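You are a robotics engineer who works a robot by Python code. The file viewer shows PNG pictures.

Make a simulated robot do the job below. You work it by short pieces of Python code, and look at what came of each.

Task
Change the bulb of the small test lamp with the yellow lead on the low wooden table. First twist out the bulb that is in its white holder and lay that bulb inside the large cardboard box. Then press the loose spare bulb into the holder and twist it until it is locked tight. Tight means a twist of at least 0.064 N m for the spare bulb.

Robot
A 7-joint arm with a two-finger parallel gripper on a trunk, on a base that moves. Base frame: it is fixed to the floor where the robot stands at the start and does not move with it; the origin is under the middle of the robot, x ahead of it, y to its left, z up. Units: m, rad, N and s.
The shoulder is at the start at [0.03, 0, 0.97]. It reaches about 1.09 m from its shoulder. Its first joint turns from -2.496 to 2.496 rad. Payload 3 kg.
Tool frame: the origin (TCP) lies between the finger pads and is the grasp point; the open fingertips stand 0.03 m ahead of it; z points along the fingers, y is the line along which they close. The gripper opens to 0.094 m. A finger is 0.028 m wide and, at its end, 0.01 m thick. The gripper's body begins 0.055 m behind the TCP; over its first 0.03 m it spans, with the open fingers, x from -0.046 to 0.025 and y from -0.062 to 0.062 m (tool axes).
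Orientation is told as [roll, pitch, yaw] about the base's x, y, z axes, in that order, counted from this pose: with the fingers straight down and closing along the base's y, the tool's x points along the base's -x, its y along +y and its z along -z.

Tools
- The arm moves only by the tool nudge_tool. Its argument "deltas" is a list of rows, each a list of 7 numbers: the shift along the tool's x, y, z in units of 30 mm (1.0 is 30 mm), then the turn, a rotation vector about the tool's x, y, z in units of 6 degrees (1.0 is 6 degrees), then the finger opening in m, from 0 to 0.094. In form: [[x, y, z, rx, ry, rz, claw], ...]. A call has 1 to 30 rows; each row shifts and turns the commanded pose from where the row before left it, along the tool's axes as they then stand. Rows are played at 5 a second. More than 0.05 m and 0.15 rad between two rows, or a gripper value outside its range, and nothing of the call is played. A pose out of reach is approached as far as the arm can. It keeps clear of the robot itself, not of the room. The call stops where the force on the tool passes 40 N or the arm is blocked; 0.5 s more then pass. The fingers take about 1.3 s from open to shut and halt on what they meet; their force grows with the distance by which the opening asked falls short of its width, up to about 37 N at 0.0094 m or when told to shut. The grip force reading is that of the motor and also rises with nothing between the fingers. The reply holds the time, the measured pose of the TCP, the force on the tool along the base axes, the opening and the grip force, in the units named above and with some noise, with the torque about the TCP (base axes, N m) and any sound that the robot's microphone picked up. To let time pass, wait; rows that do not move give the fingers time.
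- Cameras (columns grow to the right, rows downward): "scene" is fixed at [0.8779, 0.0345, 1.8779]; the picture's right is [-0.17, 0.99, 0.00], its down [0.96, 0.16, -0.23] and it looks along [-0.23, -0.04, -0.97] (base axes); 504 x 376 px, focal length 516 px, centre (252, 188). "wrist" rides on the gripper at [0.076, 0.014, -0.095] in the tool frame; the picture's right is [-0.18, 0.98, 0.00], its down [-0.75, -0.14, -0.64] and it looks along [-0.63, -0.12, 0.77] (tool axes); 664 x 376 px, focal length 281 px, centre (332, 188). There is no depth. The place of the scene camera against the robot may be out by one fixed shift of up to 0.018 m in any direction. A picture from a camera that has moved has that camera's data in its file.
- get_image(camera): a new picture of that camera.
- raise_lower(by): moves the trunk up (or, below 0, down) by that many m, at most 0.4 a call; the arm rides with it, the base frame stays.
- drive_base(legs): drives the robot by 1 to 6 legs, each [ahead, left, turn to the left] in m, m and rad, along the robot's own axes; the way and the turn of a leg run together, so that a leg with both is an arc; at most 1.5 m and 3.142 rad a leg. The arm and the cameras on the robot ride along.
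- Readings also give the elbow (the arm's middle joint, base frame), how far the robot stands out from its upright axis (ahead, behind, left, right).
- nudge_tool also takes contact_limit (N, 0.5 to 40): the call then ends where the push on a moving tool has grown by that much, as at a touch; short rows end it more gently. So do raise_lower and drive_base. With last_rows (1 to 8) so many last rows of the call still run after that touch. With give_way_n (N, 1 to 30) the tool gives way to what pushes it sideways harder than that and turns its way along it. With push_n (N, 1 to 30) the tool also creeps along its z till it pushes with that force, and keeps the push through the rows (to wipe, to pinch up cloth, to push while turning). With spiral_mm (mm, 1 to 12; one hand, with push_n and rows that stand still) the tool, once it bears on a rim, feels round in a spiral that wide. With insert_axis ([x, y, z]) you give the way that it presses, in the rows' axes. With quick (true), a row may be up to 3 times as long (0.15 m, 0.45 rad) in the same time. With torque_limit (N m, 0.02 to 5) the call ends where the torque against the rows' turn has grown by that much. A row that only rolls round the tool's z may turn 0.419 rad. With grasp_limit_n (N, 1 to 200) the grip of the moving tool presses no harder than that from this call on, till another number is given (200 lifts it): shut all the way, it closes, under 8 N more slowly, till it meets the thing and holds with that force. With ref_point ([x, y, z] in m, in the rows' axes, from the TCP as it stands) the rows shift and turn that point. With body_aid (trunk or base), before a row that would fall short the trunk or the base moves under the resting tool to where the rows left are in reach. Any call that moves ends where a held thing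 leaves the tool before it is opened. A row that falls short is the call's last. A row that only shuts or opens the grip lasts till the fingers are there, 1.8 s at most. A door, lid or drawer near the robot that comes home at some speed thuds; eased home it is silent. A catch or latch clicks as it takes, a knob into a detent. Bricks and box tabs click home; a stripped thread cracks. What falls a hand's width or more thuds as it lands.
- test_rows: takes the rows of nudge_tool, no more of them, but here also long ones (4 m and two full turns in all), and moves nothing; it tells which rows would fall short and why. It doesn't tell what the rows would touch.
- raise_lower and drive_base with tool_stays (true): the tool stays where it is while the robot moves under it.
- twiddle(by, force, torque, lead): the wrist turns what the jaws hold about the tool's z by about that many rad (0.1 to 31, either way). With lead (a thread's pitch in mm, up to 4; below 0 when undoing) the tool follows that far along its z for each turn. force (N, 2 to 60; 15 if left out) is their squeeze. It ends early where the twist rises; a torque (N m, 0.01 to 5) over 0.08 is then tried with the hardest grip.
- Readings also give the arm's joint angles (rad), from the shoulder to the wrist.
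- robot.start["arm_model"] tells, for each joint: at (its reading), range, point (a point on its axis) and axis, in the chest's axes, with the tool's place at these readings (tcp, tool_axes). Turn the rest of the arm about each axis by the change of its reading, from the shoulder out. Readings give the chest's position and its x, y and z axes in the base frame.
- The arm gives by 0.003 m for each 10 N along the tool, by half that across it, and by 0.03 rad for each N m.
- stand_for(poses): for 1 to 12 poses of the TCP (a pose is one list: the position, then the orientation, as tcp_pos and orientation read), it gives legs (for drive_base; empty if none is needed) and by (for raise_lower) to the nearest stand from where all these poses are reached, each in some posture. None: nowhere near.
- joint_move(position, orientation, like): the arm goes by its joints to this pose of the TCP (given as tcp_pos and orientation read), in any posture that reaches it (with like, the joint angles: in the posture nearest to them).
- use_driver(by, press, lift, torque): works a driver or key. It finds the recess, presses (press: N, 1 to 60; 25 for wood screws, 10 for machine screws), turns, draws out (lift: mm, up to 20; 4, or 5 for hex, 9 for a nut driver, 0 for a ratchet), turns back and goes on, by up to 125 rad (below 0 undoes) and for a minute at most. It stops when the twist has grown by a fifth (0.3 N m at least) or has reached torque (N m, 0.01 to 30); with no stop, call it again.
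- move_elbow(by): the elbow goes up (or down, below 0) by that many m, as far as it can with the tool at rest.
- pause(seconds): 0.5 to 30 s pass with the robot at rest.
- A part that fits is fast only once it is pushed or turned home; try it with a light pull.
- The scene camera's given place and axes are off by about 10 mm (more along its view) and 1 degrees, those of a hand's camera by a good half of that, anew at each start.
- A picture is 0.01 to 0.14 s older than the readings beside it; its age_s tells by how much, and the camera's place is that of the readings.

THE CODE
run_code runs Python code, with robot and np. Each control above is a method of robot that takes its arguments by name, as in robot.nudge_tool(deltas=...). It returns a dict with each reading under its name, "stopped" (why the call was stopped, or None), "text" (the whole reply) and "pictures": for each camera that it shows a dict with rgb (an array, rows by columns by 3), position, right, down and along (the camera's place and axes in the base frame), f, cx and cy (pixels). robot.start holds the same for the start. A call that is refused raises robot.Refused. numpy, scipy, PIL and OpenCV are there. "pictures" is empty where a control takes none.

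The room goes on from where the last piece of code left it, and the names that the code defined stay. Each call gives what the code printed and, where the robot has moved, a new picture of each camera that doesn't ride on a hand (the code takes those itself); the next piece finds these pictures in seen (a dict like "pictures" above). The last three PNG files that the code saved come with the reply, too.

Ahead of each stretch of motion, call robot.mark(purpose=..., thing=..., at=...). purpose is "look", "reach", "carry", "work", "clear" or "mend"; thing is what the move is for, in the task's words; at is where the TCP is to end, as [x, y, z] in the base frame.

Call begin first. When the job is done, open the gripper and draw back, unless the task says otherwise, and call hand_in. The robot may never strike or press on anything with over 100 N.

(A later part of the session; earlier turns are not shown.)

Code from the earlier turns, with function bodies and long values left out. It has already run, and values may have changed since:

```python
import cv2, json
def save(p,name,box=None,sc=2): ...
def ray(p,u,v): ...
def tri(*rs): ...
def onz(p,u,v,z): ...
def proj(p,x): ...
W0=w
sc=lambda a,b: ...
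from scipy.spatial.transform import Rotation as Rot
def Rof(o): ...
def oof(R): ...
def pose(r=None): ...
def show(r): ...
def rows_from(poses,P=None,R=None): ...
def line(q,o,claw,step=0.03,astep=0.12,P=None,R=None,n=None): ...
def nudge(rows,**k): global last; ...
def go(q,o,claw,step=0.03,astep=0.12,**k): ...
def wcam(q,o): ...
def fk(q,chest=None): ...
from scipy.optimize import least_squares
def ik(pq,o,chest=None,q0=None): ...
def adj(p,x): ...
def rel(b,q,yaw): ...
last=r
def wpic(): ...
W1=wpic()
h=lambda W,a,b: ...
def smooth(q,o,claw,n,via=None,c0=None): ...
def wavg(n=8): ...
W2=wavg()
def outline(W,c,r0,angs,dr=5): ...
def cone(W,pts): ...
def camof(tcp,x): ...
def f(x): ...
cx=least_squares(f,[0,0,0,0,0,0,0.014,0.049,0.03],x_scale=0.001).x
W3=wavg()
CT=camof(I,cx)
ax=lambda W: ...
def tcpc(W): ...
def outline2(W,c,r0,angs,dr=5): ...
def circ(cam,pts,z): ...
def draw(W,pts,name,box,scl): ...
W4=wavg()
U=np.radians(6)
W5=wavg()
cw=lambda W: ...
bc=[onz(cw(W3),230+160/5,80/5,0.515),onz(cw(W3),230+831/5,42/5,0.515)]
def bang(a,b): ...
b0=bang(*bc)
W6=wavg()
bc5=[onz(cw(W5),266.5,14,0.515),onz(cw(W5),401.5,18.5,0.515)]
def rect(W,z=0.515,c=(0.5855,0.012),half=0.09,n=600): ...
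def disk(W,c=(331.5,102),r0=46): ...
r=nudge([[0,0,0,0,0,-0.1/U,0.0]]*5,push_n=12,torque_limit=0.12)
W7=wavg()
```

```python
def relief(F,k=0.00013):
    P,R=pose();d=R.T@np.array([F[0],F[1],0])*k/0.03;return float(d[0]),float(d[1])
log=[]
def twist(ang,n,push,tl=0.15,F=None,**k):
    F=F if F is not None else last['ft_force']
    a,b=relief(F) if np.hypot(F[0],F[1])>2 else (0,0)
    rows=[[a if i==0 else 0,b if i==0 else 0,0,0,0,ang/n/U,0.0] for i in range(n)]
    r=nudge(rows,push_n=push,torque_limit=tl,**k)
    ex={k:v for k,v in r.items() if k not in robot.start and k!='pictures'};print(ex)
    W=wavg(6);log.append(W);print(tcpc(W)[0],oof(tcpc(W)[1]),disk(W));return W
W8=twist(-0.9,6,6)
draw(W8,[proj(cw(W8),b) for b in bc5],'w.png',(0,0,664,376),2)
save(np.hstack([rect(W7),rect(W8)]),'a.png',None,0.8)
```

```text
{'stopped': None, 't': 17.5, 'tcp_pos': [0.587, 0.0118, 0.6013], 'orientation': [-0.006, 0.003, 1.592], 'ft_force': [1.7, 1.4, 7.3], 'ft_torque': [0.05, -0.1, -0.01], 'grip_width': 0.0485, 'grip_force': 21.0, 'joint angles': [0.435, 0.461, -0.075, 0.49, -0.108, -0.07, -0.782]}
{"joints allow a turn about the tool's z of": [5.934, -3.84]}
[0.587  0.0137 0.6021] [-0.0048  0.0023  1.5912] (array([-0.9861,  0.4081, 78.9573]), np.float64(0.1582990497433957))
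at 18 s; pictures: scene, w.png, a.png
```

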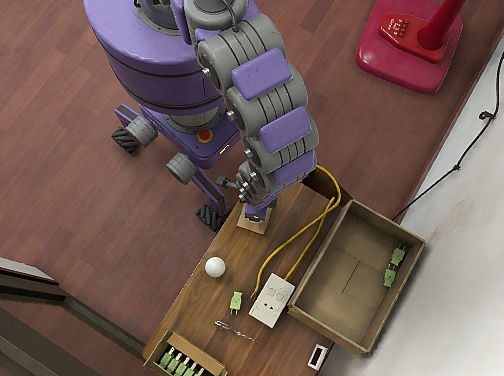

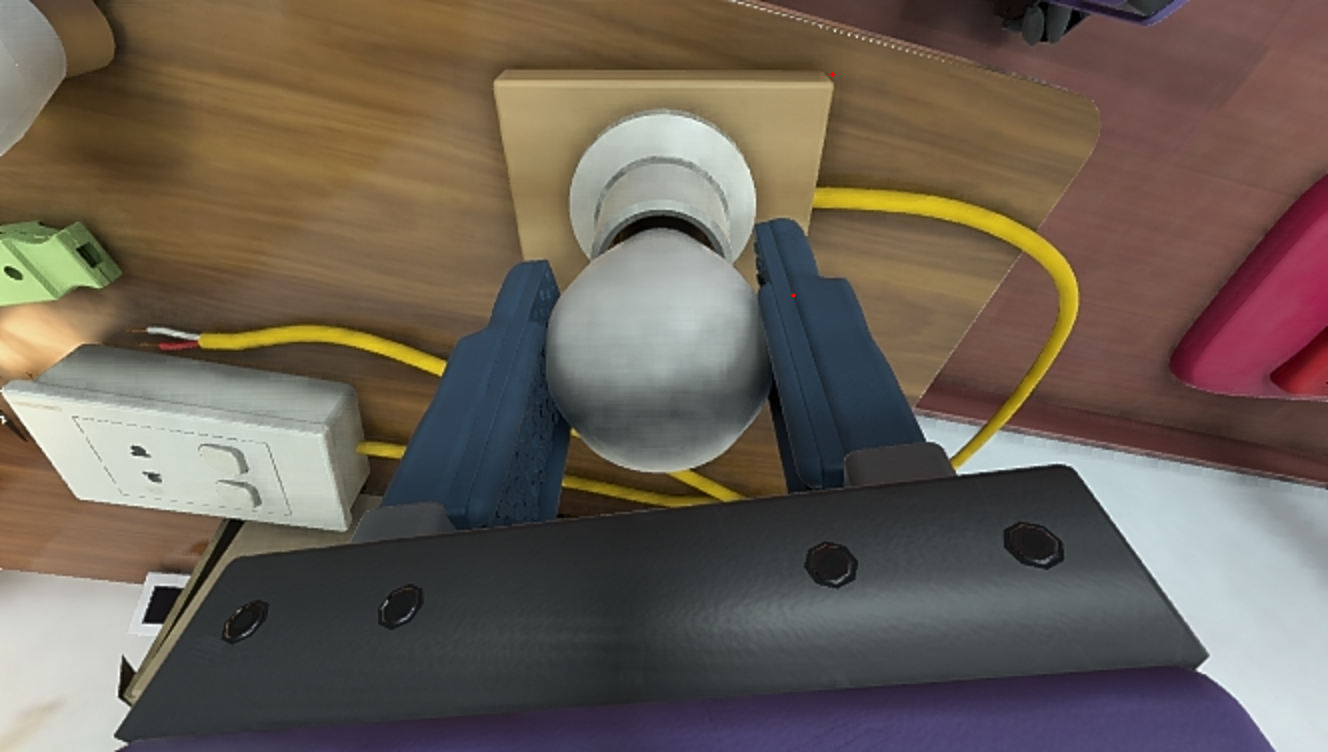

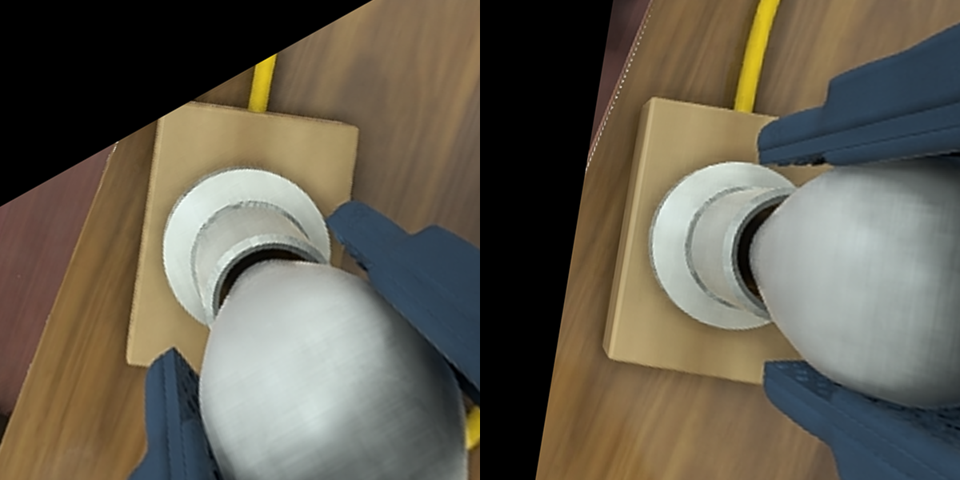

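```python
W9=twist(-1.6,8,5)
def prof(W): return W['fl'][50:120,326:337].mean(1)
def strips(Wl,name):
    save(np.hstack([W['rgb'][48:125,318:345] for W in Wl]),name,None,8)
strips([W4,W5,W6,W7,W8,W9],'b.png')
draw(W9,[proj(cw(W9),b) for b in bc5],'w.png',(0,0,664,376),2)
save(np.hstack([rect(W8),rect(W9)]),'a.png',None,0.8)
```

```text
{'stopped': None, 't': 19.5, 'tcp_pos': [0.5865, 0.0135, 0.6033], 'orientation': [-0.004, 0.004, -3.09], 'ft_force': [1.2, 2.8, 5.4], 'ft_torque': [0.27, 0.05, -0.02], 'grip_width': 0.0485, 'grip_force': 21.4, 'joint angles': [0.714, 0.452, -0.44, 0.469, -0.742, -0.079, -1.318]}
{"joints allow a turn about the tool's z of": [6.283, -2.269]}
[0.5865 0.0155 0.6031] [-0.0015  0.0033 -3.0892] (array([-0.9045,  0.2825, 79.74  ]), np.float64(0.08201647092254223))
at 20 s; pictures: scene, b.png, w.png, a.png
```

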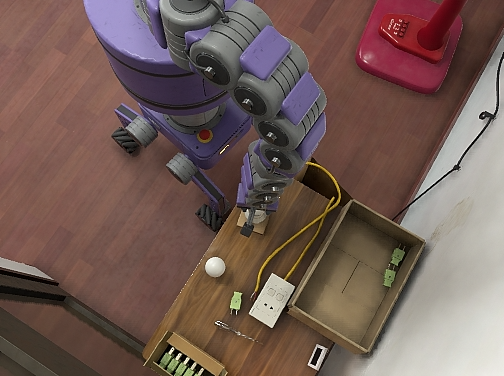

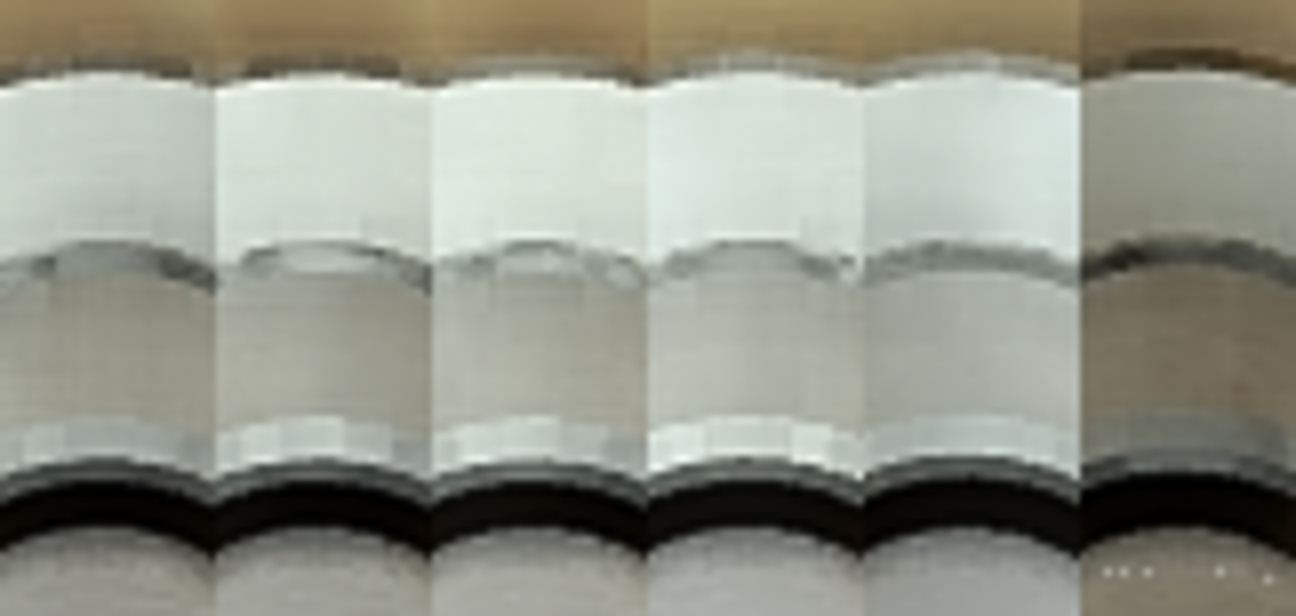

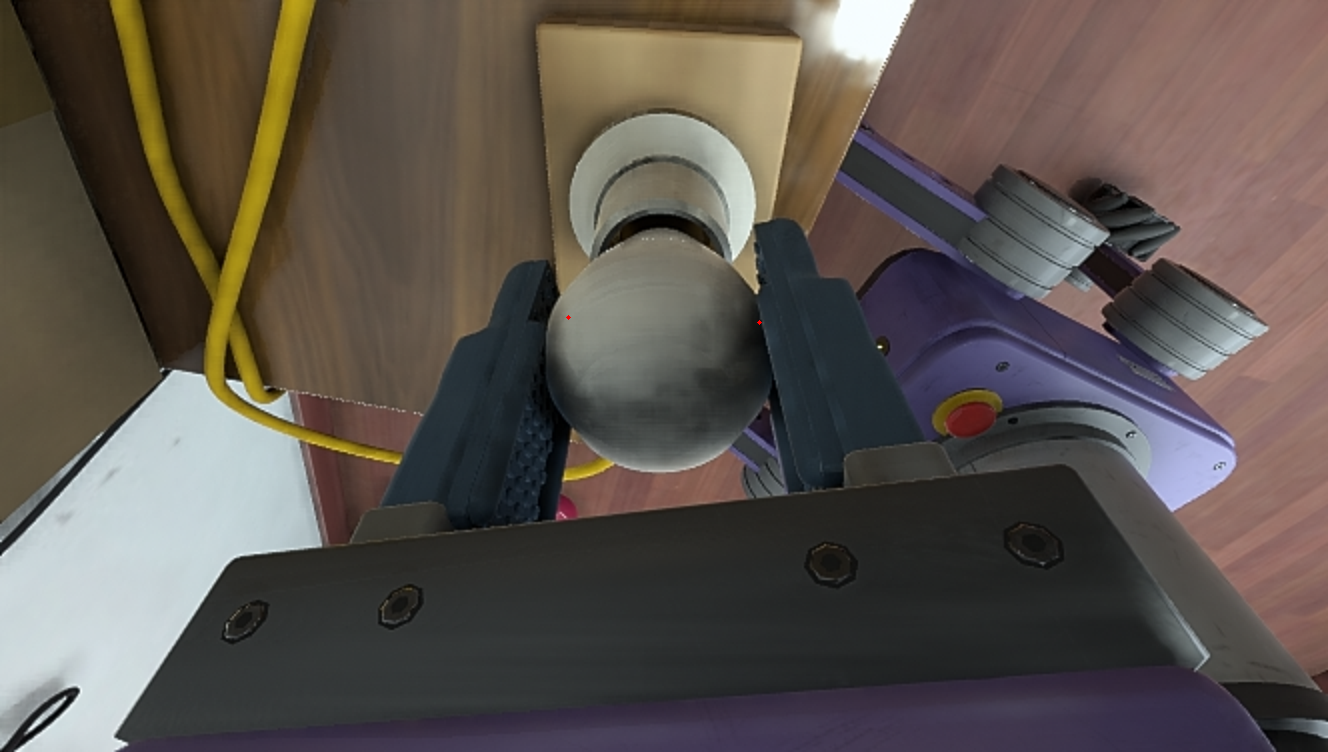

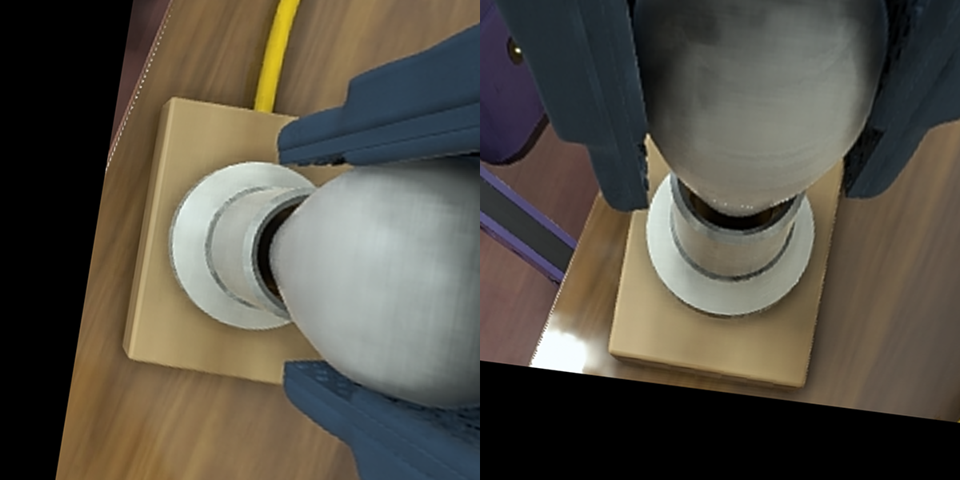

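```python
W10=twist(-1.7,8,4)
strips([W4,W7,W8,W9,W10],'b.png')
save(W10,'w.png',None,2)
save(np.hstack([rect(W9),rect(W10)]),'a.png',None,0.8)
```

```text
{'stopped': None, 't': 21.7, 'tcp_pos': [0.587, 0.0121, 0.6032], 'orientation': [-0.003, -0.005, -1.384], 'ft_force': [-1.6, -1.5, 5.4], 'ft_torque': [0.05, -0.05, 0.0], 'grip_width': 0.0484, 'grip_force': 21.3, 'joint angles': [0.929, 0.442, -0.651, 0.433, -1.223, -0.084, -2.33]}
{"joints allow a turn about the tool's z of": [6.283, -0.524]}
[0.5854 0.0121 0.6047] [-0.0048 -0.0043 -1.3856] (array([-0.5638,  0.2323, 81.2316]), np.float64(0.23455045392817325))
at 22 s; pictures: scene, b.png, w.png, a.png
```

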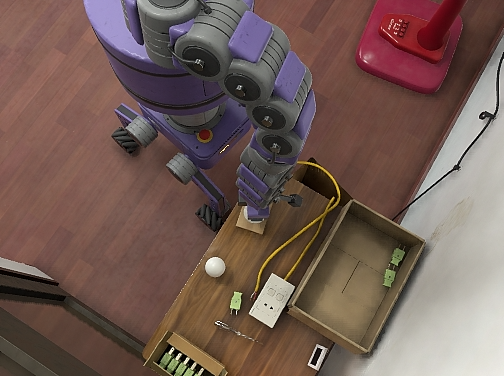

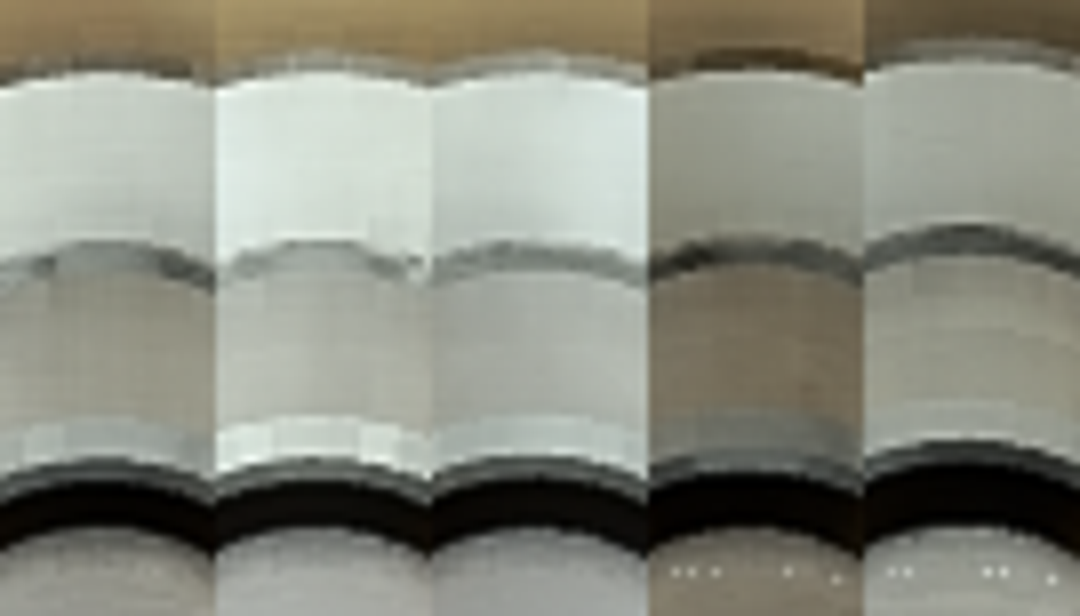

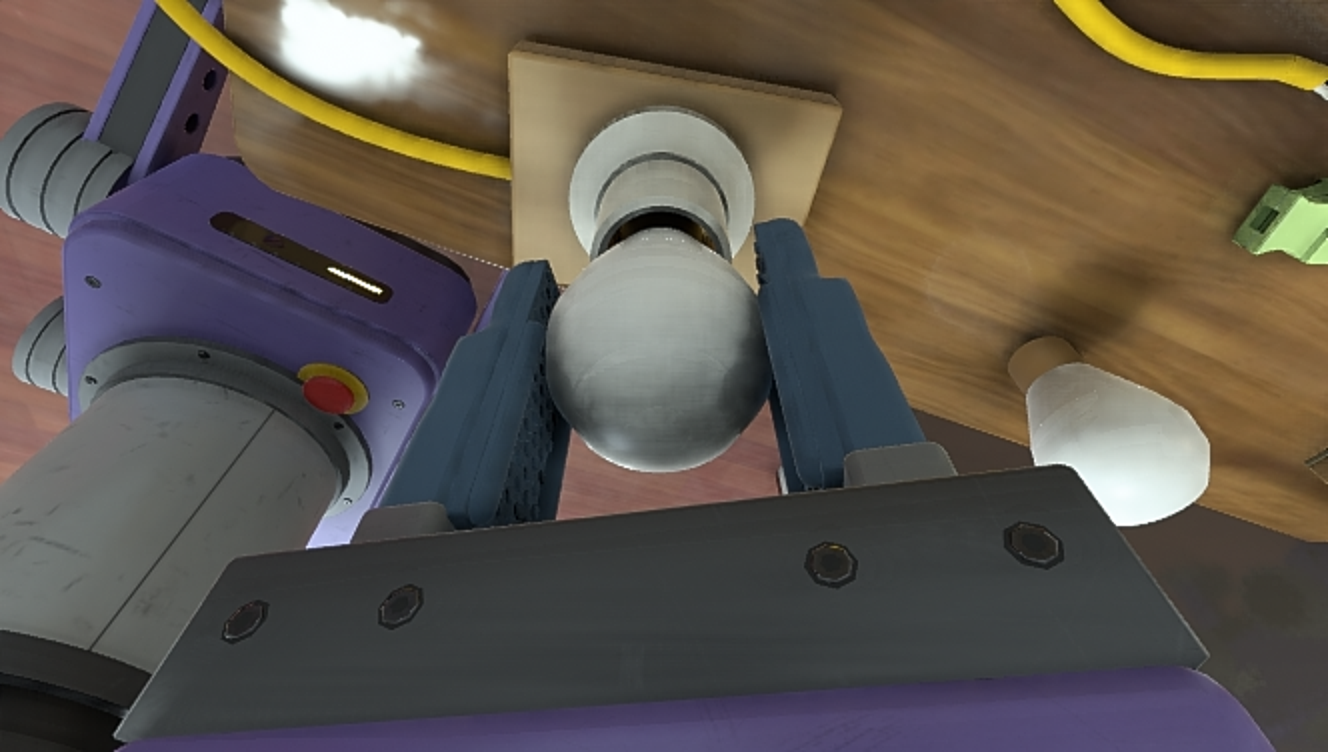

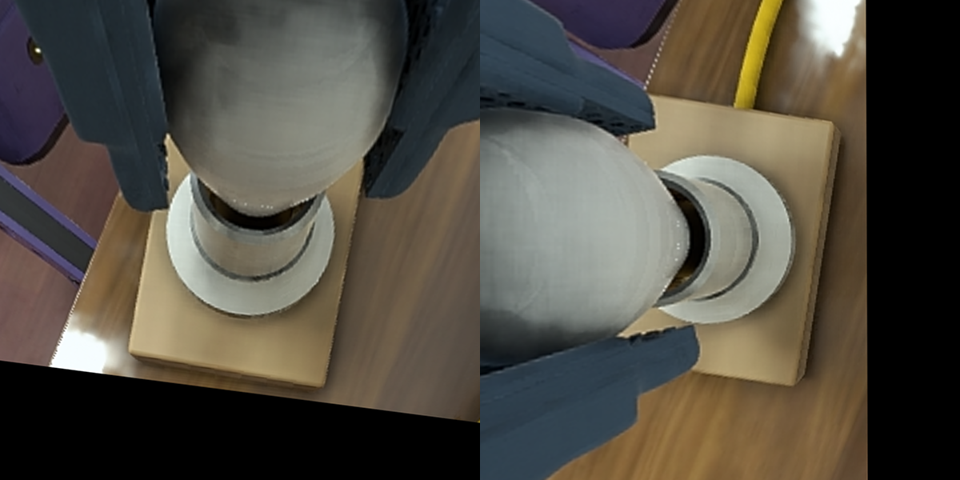

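```python
robot.mark(purpose='work',thing='light pull on the old bulb to feel whether it is free',at=[0.586,0.012,0.607])
r=nudge([[0,0,-0.003/0.03,0,0,0,0.0]]+[[0]*7]*3);print(r.get('mean force'))
W11=wavg(6);print(tcpc(W11)[0],oof(tcpc(W11)[1]),disk(W11))
strips([W4,W8,W9,W10,W11],'b.png')
```

```text
{'stopped': None, 't': 22.6, 'tcp_pos': [0.5878, 0.0129, 0.6032], 'orientation': [-0.004, -0.002, -1.388], 'ft_force': [0.2, 0.4, -1.9], 'ft_torque': [-0.01, 0.01, -0.02], 'grip_width': 0.0486, 'grip_force': 20.6, 'joint angles': [0.916, 0.44, -0.644, 0.435, -1.216, -0.086, -2.34]}
[0.24, 0.01, -1.69]
[0.5866 0.0142 0.6051] [-0.0075 -0.0035 -1.3861] (array([-0.5293,  0.2353, 81.1665]), np.float64(0.067853096159396))
at 23 s; pictures: scene, b.png
```

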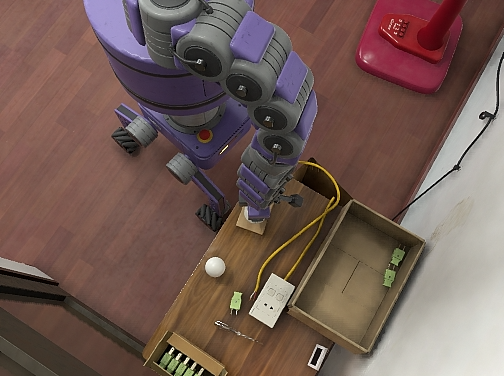

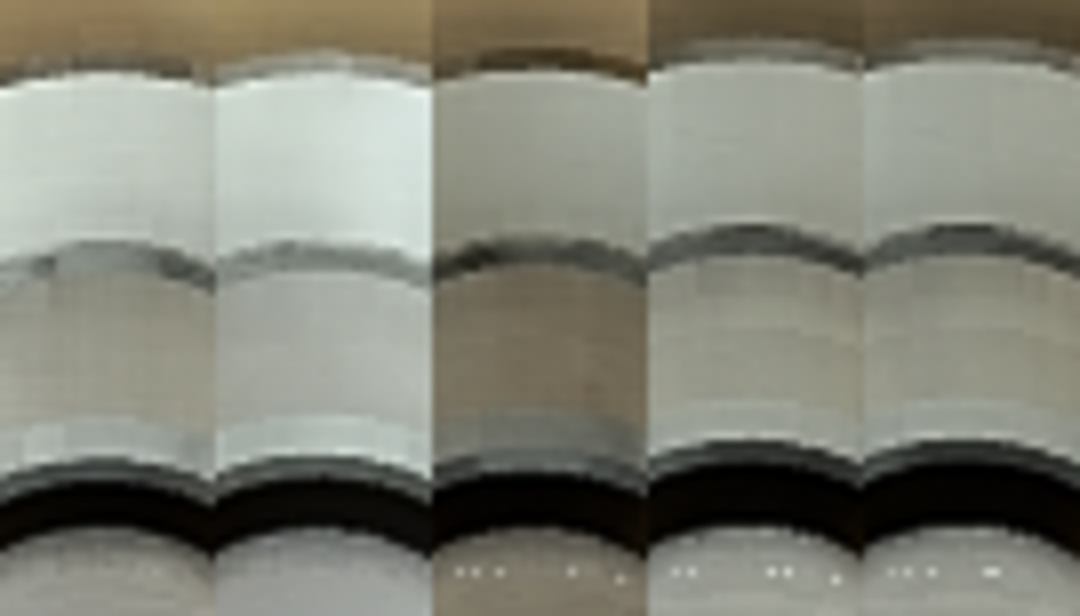

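```python
robot.mark(purpose='work',thing='turn the wrist back for a new grip on the old bulb',at=[0.586,0.013,0.604])
rows=[[0,0,0.001/0.03,0,0,0,0.0],[0,0,0,0,0,0,0.072]]+[[0,0,0,0,0,0.37/U,0.072]]*20
print(robot.test_rows(deltas=rows)['text'])
r=nudge(rows);print(r["joints allow a turn about the tool's z of"])
W12=wavg(6);print(tcpc(W12)[0],oof(tcpc(W12)[1]),disk(W12))
save(W12,'w.png',None,2)
```

```text
every row is in reach
{'stopped': None, 't': 27.7, 'tcp_pos': [0.5855, 0.012, 0.6036], 'orientation': [0.0, -0.002, -2.505], 'ft_force': [0.1, 1.1, -0.7], 'ft_torque': [0.02, 0.03, 0.0], 'grip_width': 0.0724, 'grip_force': 0.1, 'joint angles': [-0.03, 0.447, 0.539, 0.457, 0.955, -0.084, 1.518]}
[1.745, -6.283]
[0.5867 0.0138 0.6042] [ 0.0026 -0.0024 -2.5043] (array([ 0.9212,  0.4659, 81.917 ]), np.float64(0.09722472111613933))
at 28 s; pictures: scene, w.png
```

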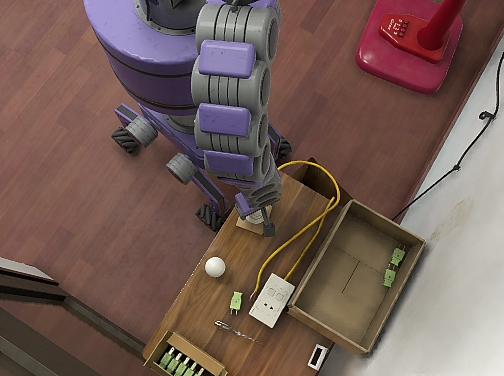

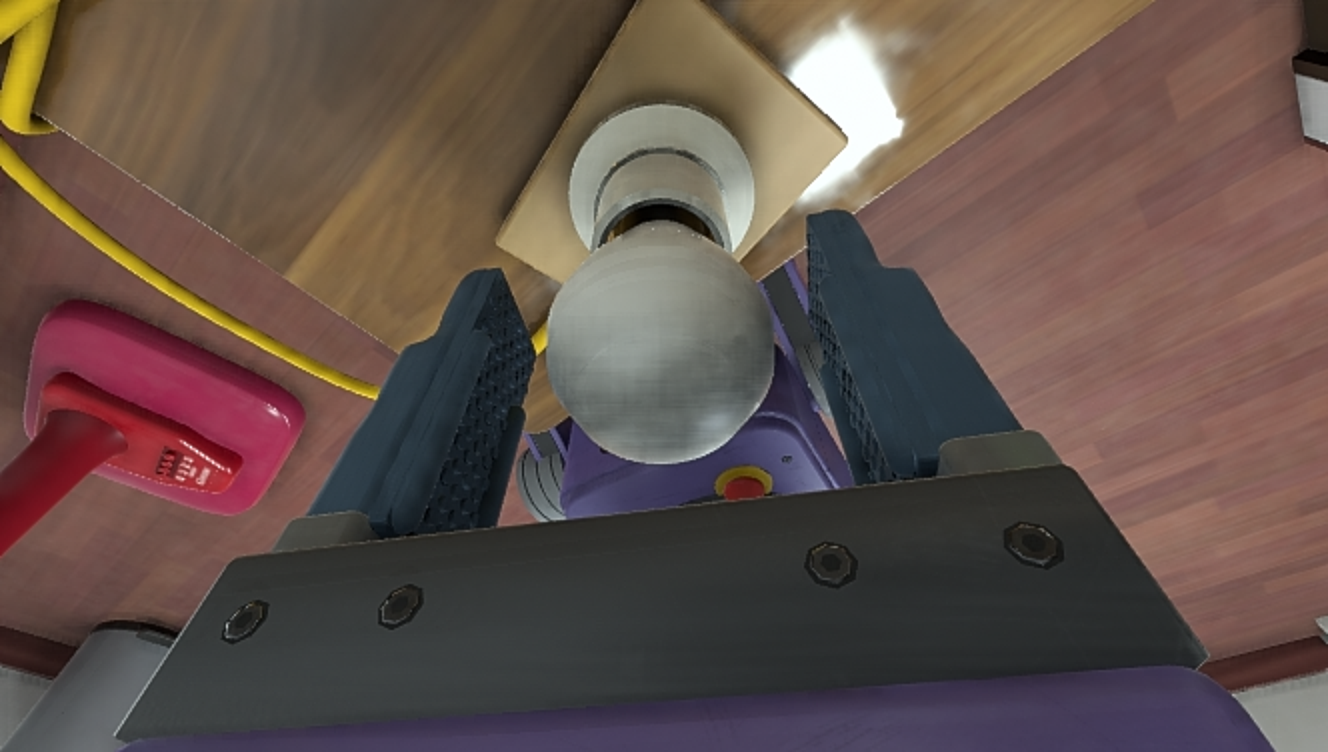

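```python
robot.mark(purpose='work',thing='twist the old bulb out of the white holder',at=[0.586,0.013,0.606])
r=nudge([[0.0011/0.03,0.0001/0.03,0,0,0,0,0.058],[0]*7],grasp_limit_n=18)
W13=wavg(6);print(tcpc(W13)[0],oof(tcpc(W13)[1]),disk(W13))
W14=twist(-3.3,15,4)
strips([W11,W13,W14],'b.png')
save(np.hstack([rect(W13),rect(W14)]),'a.png',None,0.8)
```

```text
{'stopped': None, 't': 29.1, 'tcp_pos': [0.5867, 0.0129, 0.6046], 'orientation': [0.0, -0.002, -2.507], 'ft_force': [1.4, 0.1, 0.3], 'ft_torque': [-0.05, -0.02, 0.0], 'grip_width': 0.0486, 'grip_force': 17.6, 'joint angles': [-0.028, 0.447, 0.531, 0.456, 0.97, -0.082, 1.52]}
[0.5875 0.0159 0.6039] [ 0.0008 -0.0021 -2.5065] (array([-0.3385,  0.0451, 81.9309]), np.float64(0.09457864320448983))
{'stopped': None, 't': 32.6, 'tcp_pos': [0.5877, 0.0128, 0.6057], 'orientation': [0.0, -0.006, 0.802], 'ft_force': [0.2, -0.9, 6.9], 'ft_torque': [-0.02, 0.0, -0.02], 'grip_width': 0.0486, 'grip_force': 18.2, 'joint angles': [0.492, 0.456, -0.154, 0.49, -0.293, -0.07, 0.283]}
{"joints allow a turn about the tool's z of": [5.061, -4.712]}
[0.5893 0.0119 0.6061] [ 0.0022 -0.0028  0.8045] (array([-0.1668,  0.0692, 83.5658]), np.float64(0.30834210462432915))
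at 33 s; pictures: scene, b.png, a.png
```

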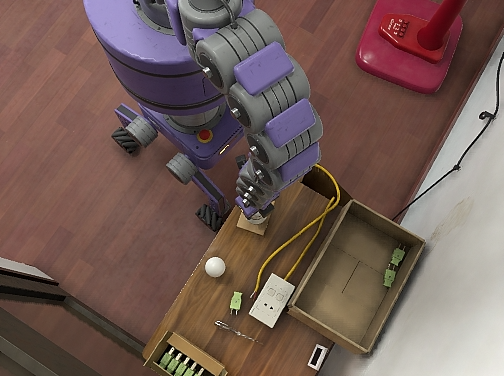

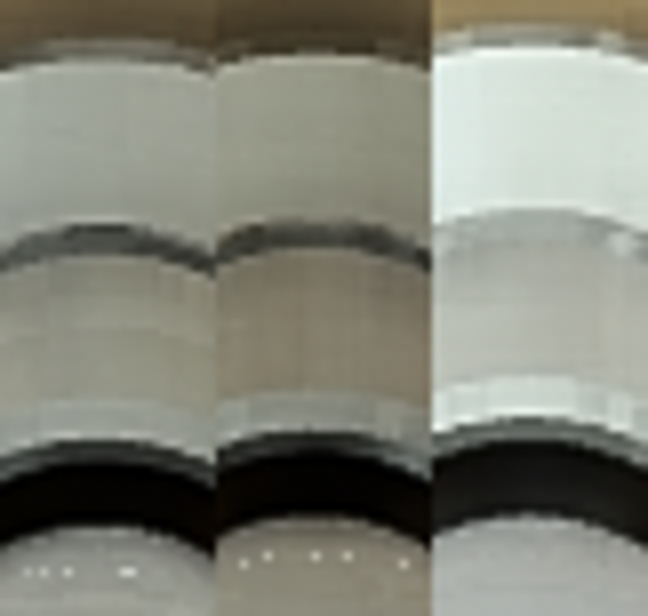

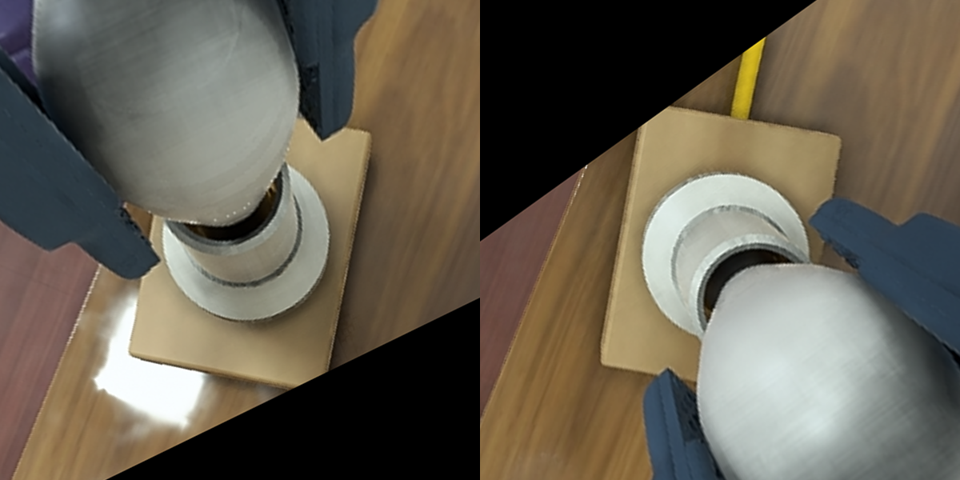

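```python
W15=twist(-2.0,9,3)
strips([W13,W14,W15],'b.png')
save(np.hstack([rect(W14),rect(W15)]),'a.png',None,0.8)
```

```text
{'stopped': None, 't': 34.8, 'tcp_pos': [0.5891, 0.0142, 0.6072], 'orientation': [-0.001, 0.002, 2.799], 'ft_force': [1.0, 0.1, 2.6], 'ft_torque': [-0.02, -0.05, 0.01], 'grip_width': 0.0486, 'grip_force': 17.8, 'joint angles': [0.838, 0.44, -0.581, 0.452, -1.038, -0.087, -0.473]}
{"joints allow a turn about the tool's z of": [6.283, -2.618]}
[0.5887 0.0154 0.6068] [0.0006 0.001  2.8012] (array([-0.0655, -0.15  , 84.1727]), np.float64(0.10180458370815089))
at 35 s; pictures: scene, b.png, a.png
```

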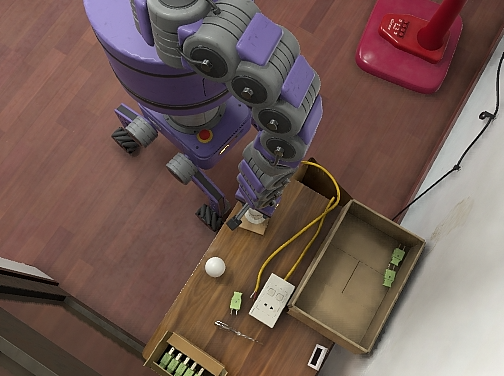

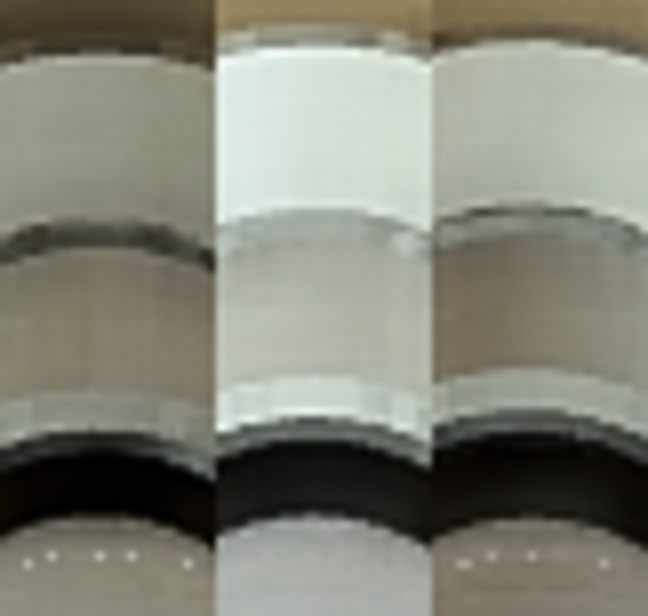

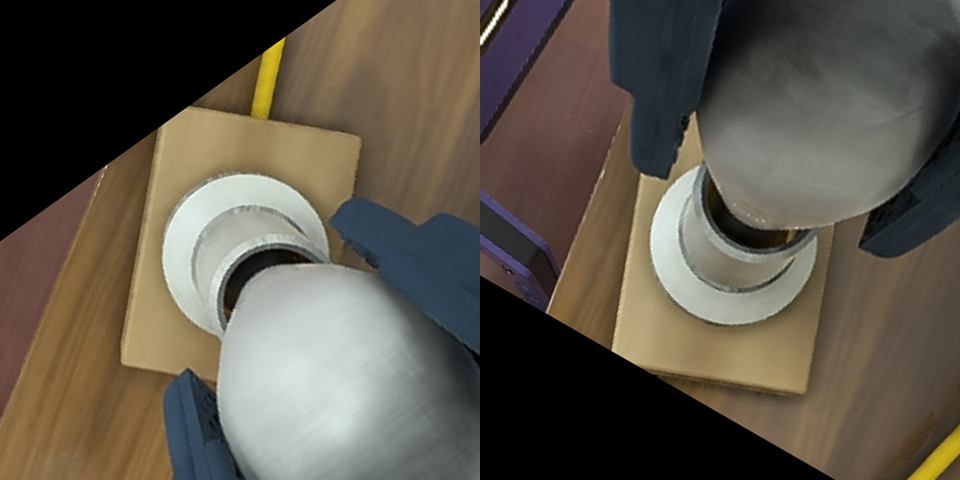

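```python
print(robot.test_rows(deltas=[[0,0,0,0,0,-2.42/11/U,0]]*11)['text'])
W16=twist(-2.42,11,3)
robot.mark(purpose='work',thing='light pull on the old bulb to feel whether it is free',at=[0.588,0.014,0.611])
r=nudge([[0,0,-0.0032/0.03,0,0,0,0.0]]+[[0]*7]*3);print(r.get('mean force'))
W17=wavg(6);print(tcpc(W17)[0],oof(tcpc(W17)[1]),disk(W17))
strips([W13,W14,W15,W16,W17],'b.png');save(W17,'w.png',None,2)
```

```text
every row is in reach
{'stopped': None, 't': 37.4, 'tcp_pos': [0.5886, 0.0145, 0.6072], 'orientation': [-0.005, -0.002, -1.061], 'ft_force': [-0.6, -0.3, 1.9], 'ft_torque': [0.04, 0.0, -0.04], 'grip_width': 0.0486, 'grip_force': 17.5, 'joint angles': [0.911, 0.436, -0.648, 0.436, -1.206, -0.089, -2.663]}
{"joints allow a turn about the tool's z of": [6.283, -0.349]}
[0.5859 0.0148 0.6074] [-0.0062 -0.0034 -1.0628] (array([-0.1692,  0.2173, 84.3131]), np.float64(0.07018648216497764))
{'stopped': None, 't': 38.2, 'tcp_pos': [0.589, 0.0146, 0.6105], 'orientation': [-0.005, -0.001, -1.066], 'ft_force': [0.0, 0.1, -0.5], 'ft_torque': [0.02, 0.02, 0.01], 'grip_width': 0.0486, 'grip_force': 17.5, 'joint angles': [0.901, 0.433, -0.642, 0.438, -1.203, -0.093, -2.665]}
[0.0, -0.32, -0.32]
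[0.5871 0.0137 0.6105] [-0.0065 -0.0026 -1.065 ] (array([-0.1887, -0.7585, 86.745 ]), np.float64(0.09930767184306073))
at 38 s; pictures: scene, b.png, w.png
```

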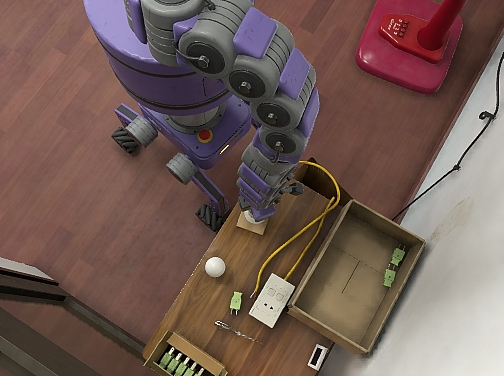

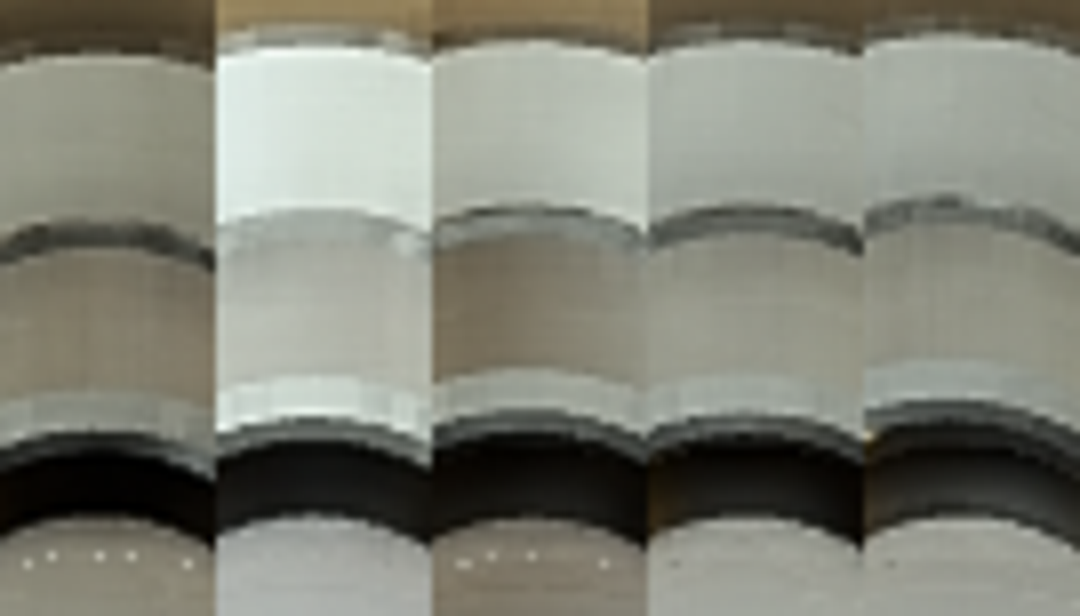

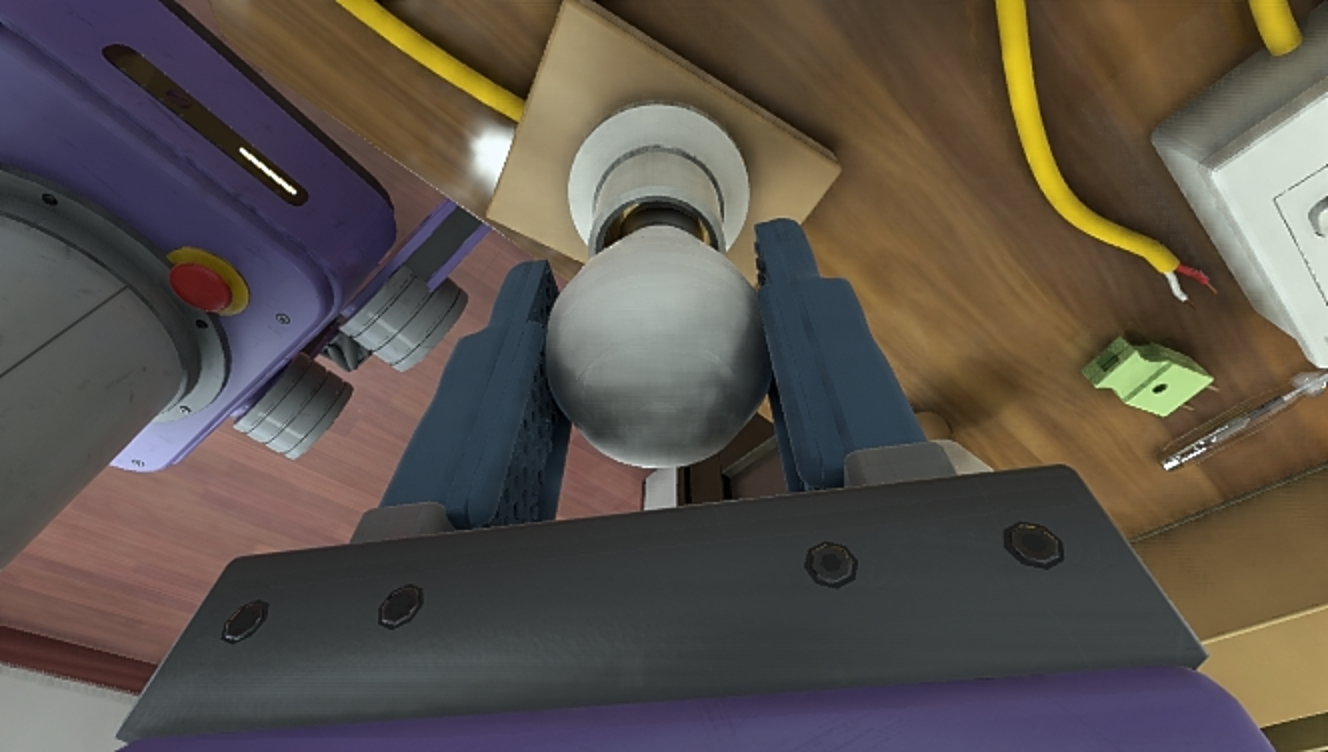

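```python
robot.mark(purpose='carry',thing='old bulb out of the holder',at=[0.588,0.014,0.655])
r=nudge([[0,0,-d/0.03,0,0,0,0.0] for d in (0.005,0.009,0.014,0.016)])
W18=wavg(6);save(W18,'w.png',None,2)
hh=lambda W,a,b:ray(cw(W),a/2,b/2)
cb=tri(hh(W7,1227,335),hh(W9,165,368),hh(W1,1135,160));print('c1 bottom',cb)
print('c1 top',tri(hh(W1,1240,218),(cb[0],np.array([0,0,1.]))))
print('c4 top',tri(hh(W1,785,355),hh(W0,1230,466)))
for z in (0.605,0.615): print([onz(cw(W1),a/2,b/2,z) for a,b in[(1240,218),(1187,425),(785,355)]],[onz(cw(W2),a/2,b/2,z) for a,b in[(1322,110),(1122,415)]])
print('spare cap base',tri(hh(W7,358,420),hh(W10,1044,365)))
```

```text
{'stopped': None, 't': 39.5, 'tcp_pos': [0.587, 0.0135, 0.654], 'orientation': [-0.005, -0.002, -1.066], 'ft_force': [0.2, 0.6, -0.4], 'ft_torque': [0.0, 0.0, -0.01], 'grip_width': 0.0486, 'grip_force': 17.7, 'joint angles': [0.707, 0.387, -0.567, 0.492, -1.07, -0.141, -2.806]}
c1 bottom (array([0.5289, 0.2543, 0.4965]), [0.002058371347861355, 0.0006211141803167819, 0.0025981347425814367])
c1 top (array([0.5296, 0.2546, 0.6022]), [0.0007308276109880794, 0.0007308276109881928])
c4 top (array([0.8128, 0.1328, 0.6128]), [0.0002590825755981116, 0.00025908257559811203])
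[array([0.5316, 0.2519, 0.605 ]), array([0.6066, 0.4461, 0.605 ]), array([0.8155, 0.1384, 0.605 ])] [array([0.6385, 0.2046, 0.605 ]), array([0.7568, 0.1584, 0.605 ])]
[array([0.5362, 0.2411, 0.615 ]), array([0.6091, 0.4298, 0.615 ]), array([0.8121, 0.1309, 0.615 ])] [array([0.6315, 0.1958, 0.615 ]), array([0.7432, 0.1522, 0.615 ])]
spare cap base (array([ 0.7432, -0.0583,  0.5163]), [0.0007806562894125061, 0.0007806562894125522])
at 39 s; pictures: scene, w.png
```

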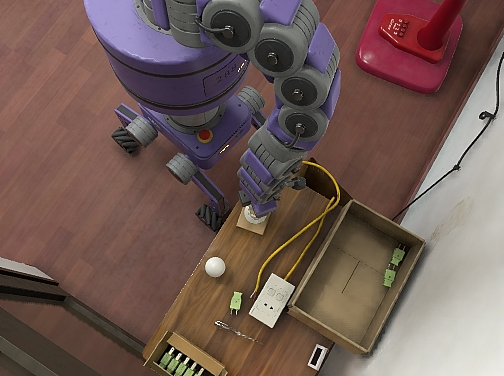

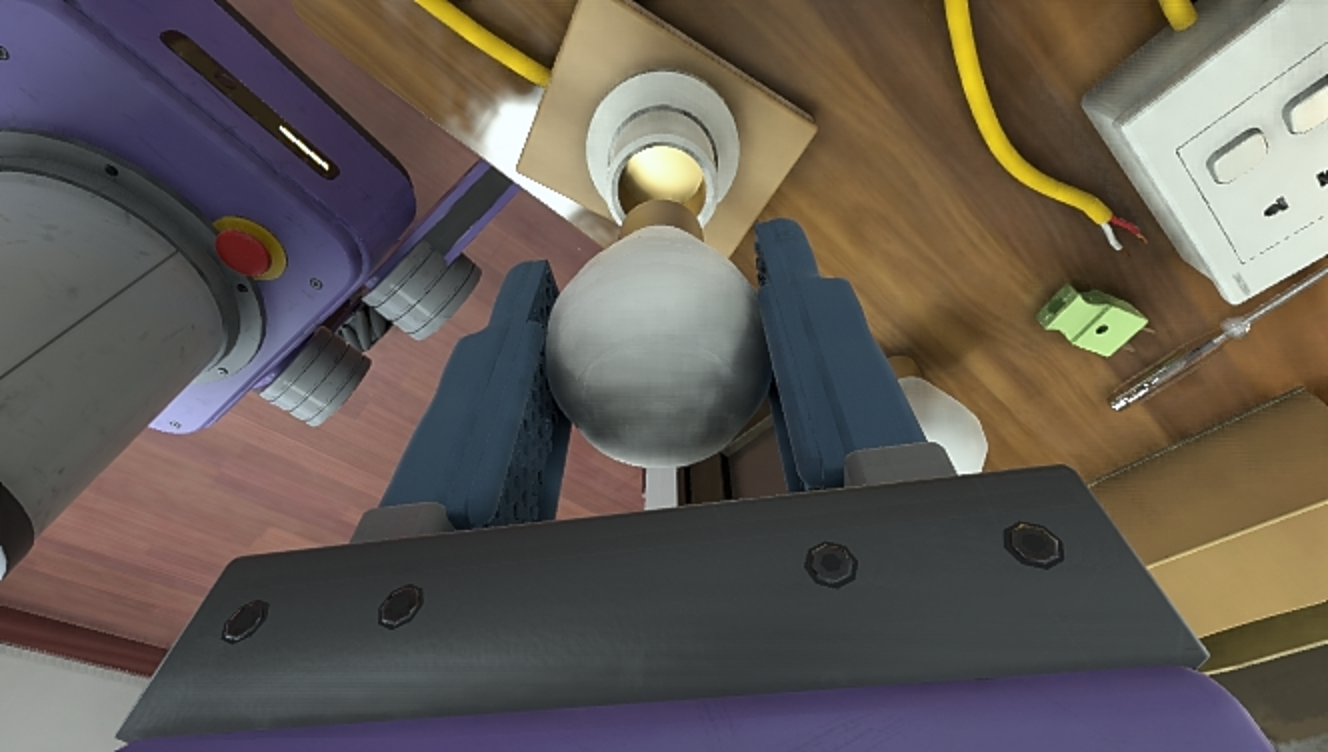

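```python
save(W18,'a.png',(280,25,385,135),9)
o,d=ray(CT,331,99.5)
for rc in (0.012,0.013,0.014): print(o+d*(rc-o[0])/d[0])
print(disk(W18,(331.5,75),38),tcpc(W18)[0])
B0=np.array([0.530,0.252,0]);sv=np.array([np.cos(-0.38),np.sin(-0.38),0]);nv=np.array([-sv[1],sv[0],0])
def tiltR(head,t,flip=False):
    hv=np.array([np.cos(head),np.sin(head),0]);z=np.sin(t)*hv+[0,0,-np.cos(t)];x=np.cos(t)*hv+[0,0,np.sin(t)]
    if flip: x=-x
    return np.c_[x,np.cross(z,x),z]
def boxpts(xr,yr,zr): return np.array([[x,y,z] for x in np.linspace(*xr,5) for y in np.linspace(*yr,3) for z in np.linspace(*zr,25)])
G=np.vstack([boxpts((-0.05,0.03),(-0.062,0.062),(-0.13,-0.055)),boxpts((-0.06,0.06),(-0.05,0.05),(-0.28,-0.10)),boxpts((0.03,0.10),(-0.015,0.045),(-0.13,-0.07)),boxpts((-0.014,0.014),(-0.055,0.055),(-0.055,0.03))])
def clear(P,R):
    X=P+G@R.T;s_=(X-B0)@sv;n_=(X-B0)@nv
    ds=np.maximum(-s_,s_-0.305);dn=np.maximum(-n_,n_-0.205)
    dh=np.where((ds<0)&(dn<0),-np.maximum(ds,dn),np.hypot(np.maximum(ds,0),np.maximum(dn,0)))
    return np.min(np.hypot(dh,np.maximum(X[:,2]-0.612,0)))
P,R=pose()
def Rpath(yaw,head,t):
    a=np.array([np.sin(head),-np.cos(head),0]);return Rot.from_rotvec(a*t).as_matrix()@Rof([0,0,yaw])
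for head,t,s_,n_ in [(-0.38,0.55,0.14,0.095),(0.0,0.55,0.14,0.11),(0.3,0.5,0.13,0.12),(0.5,0.45,0.12,0.12),(1.19,0.3,0.14,0.115)]:
    q=B0+s_*sv+n_*nv+[0,0,0.535];Q=tiltR(head,t)
    ps=[(P+(q+[0,0,0.17]-P)*k/4,Rpath(5.217+(head+np.pi-5.217)*k/4,head,t*k/4),0) for k in range(1,5)]+[(q+[0,0,0.08],Q,0),(q,Q,0)]
    print(head,t,q,round(clear(q,Q),3),robot.test_rows(deltas=rows_from(ps))['text'])
```

```text
[0.012  0.0027 0.0589]
[0.013  0.0029 0.0565]
[0.014  0.0031 0.054 ]
(array([ -0.628 ,   0.3148, 130.9071]), np.float64(0.1355778267642326)) [0.5848 0.0136 0.6541]
-0.38 0.55 [0.6953 0.2883 0.535 ] 0.019 would fall short: row 6 (row 6: joint 2 at its end (1 is at the shoulder); short by 0.031 m and 0.0 rad; the last pose is in reach with the trunk moved by -0.05 m; with body_aid the robot looks for a place from which the rows are in reach)
0.0 0.55 [0.7008 0.3022 0.535 ] 0.011 would fall short: row 6 (row 6: joint 2 at its end (1 is at the shoulder); short by 0.004 m and 0.0 rad; the last pose is in reach with the trunk moved by -0.05 m; with body_aid the robot looks for a place from which the rows are in reach)
0.3 0.5 [0.6952 0.3152 0.535 ] 0.009 every row is in reach
0.5 0.45 [0.686  0.3189 0.535 ] 0.008 every row is in reach
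1.19 0.3 [0.7027 0.3069 0.535 ] 0.025 every row is in reach
at 39 s; pictures: scene, a.png
```

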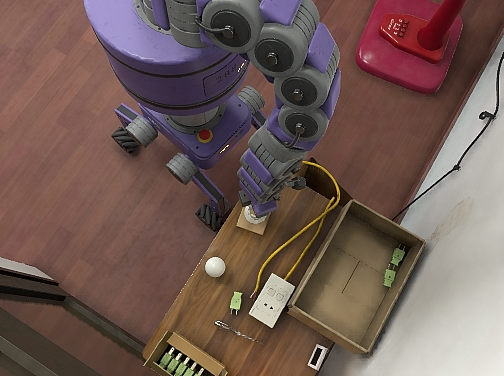

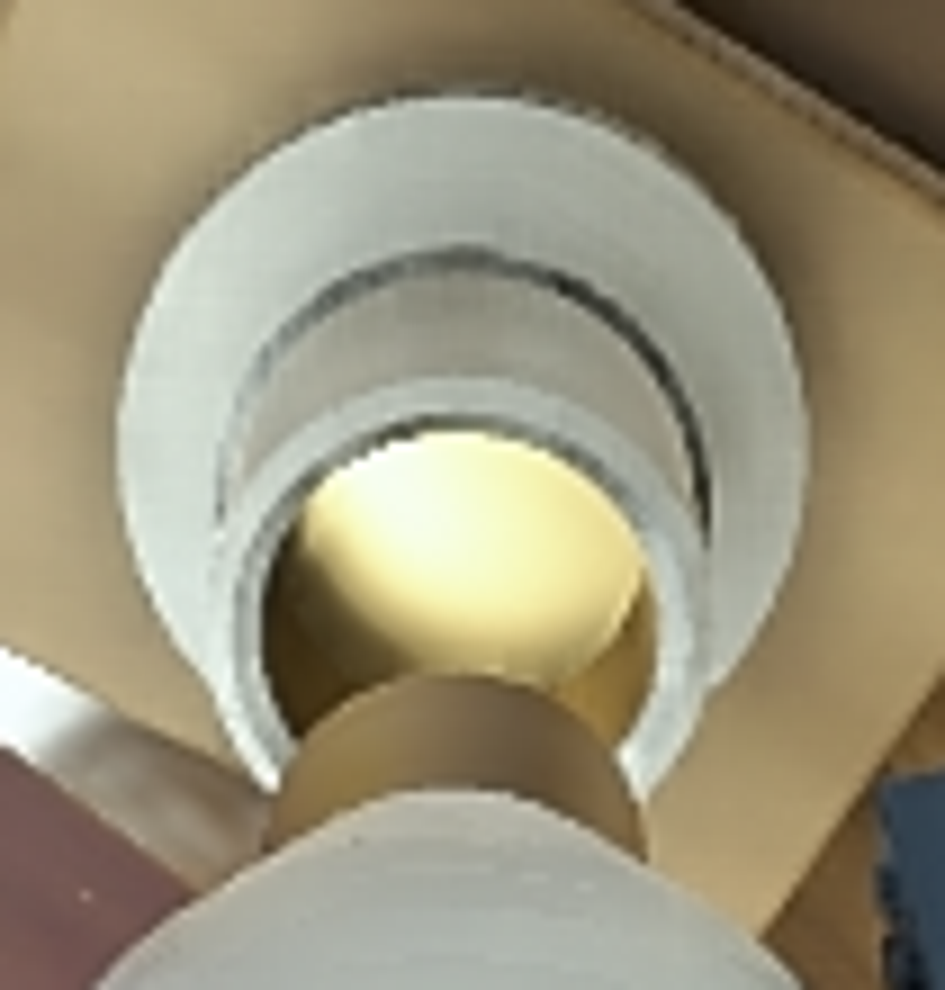

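```python
head,t=-0.38,0.5
qa=B0+0.17*sv+0.092*nv+[0,0,0.69]
def bez(pts,s_):
    b=[np.array(x,float) for x in pts]
    while len(b)>1: b=[b[j]*(1-s_)+b[j+1]*s_ for j in range(len(b)-1)]
    return b[0]
P,R=pose();n=19;y0=last['orientation'][2]+2*np.pi
ps=[(bez([P,P+[0.01,0.03,0.08],qa+[-0.02,-0.05,0.06],qa],k/n),Rpath(y0+(head+np.pi-y0)*k/n,head,t*k/n),0) for k in range(1,n+1)]
rows=rows_from(ps);print(np.max(np.linalg.norm(np.array(rows)[:,3:6],axis=1))*U,[round(float(x[0][2]),3) for x in ps])
tr=robot.test_rows(deltas=rows)['text'];print(tr)
Qb=tiltR(head,t);qf=B0+0.139*sv+0.092*nv+[0,0,0.535]
print(clear(qf,Qb),robot.test_rows(deltas=rows_from(ps+[(qa-[0,0,0.135-0.058],Qb,0),(qf+[0,0,0.058],Qb,0)]))['text'])
if tr=='every row is in reach':
    robot.mark(purpose='carry',thing='old bulb to the large cardboard box',at=[float(x) for x in qf])
    r=nudge(rows)
    W19=wavg(4);save(W19,'w.png',None,2)
```

```text
0.13238292368057283 [0.666, 0.677, 0.687, 0.696, 0.704, 0.71, 0.716, 0.72, 0.723, 0.725, 0.726, 0.726, 0.724, 0.722, 0.718, 0.713, 0.706, 0.699, 0.69]
every row is in reach
0.025282659733444138 every row is in reach
{'stopped': None, 't': 43.6, 'tcp_pos': [0.7222, 0.2733, 0.6908], 'orientation': [-0.002, 0.507, 2.758], 'ft_force': [-0.5, -0.3, 1.0], 'ft_torque': [0.01, -0.01, -0.02], 'grip_width': 0.0486, 'grip_force': 17.1, 'joint angles': [-0.017, 0.511, -0.003, 0.218, -0.742, 0.262, -1.19]}
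at 44 s; pictures: scene, w.png
```

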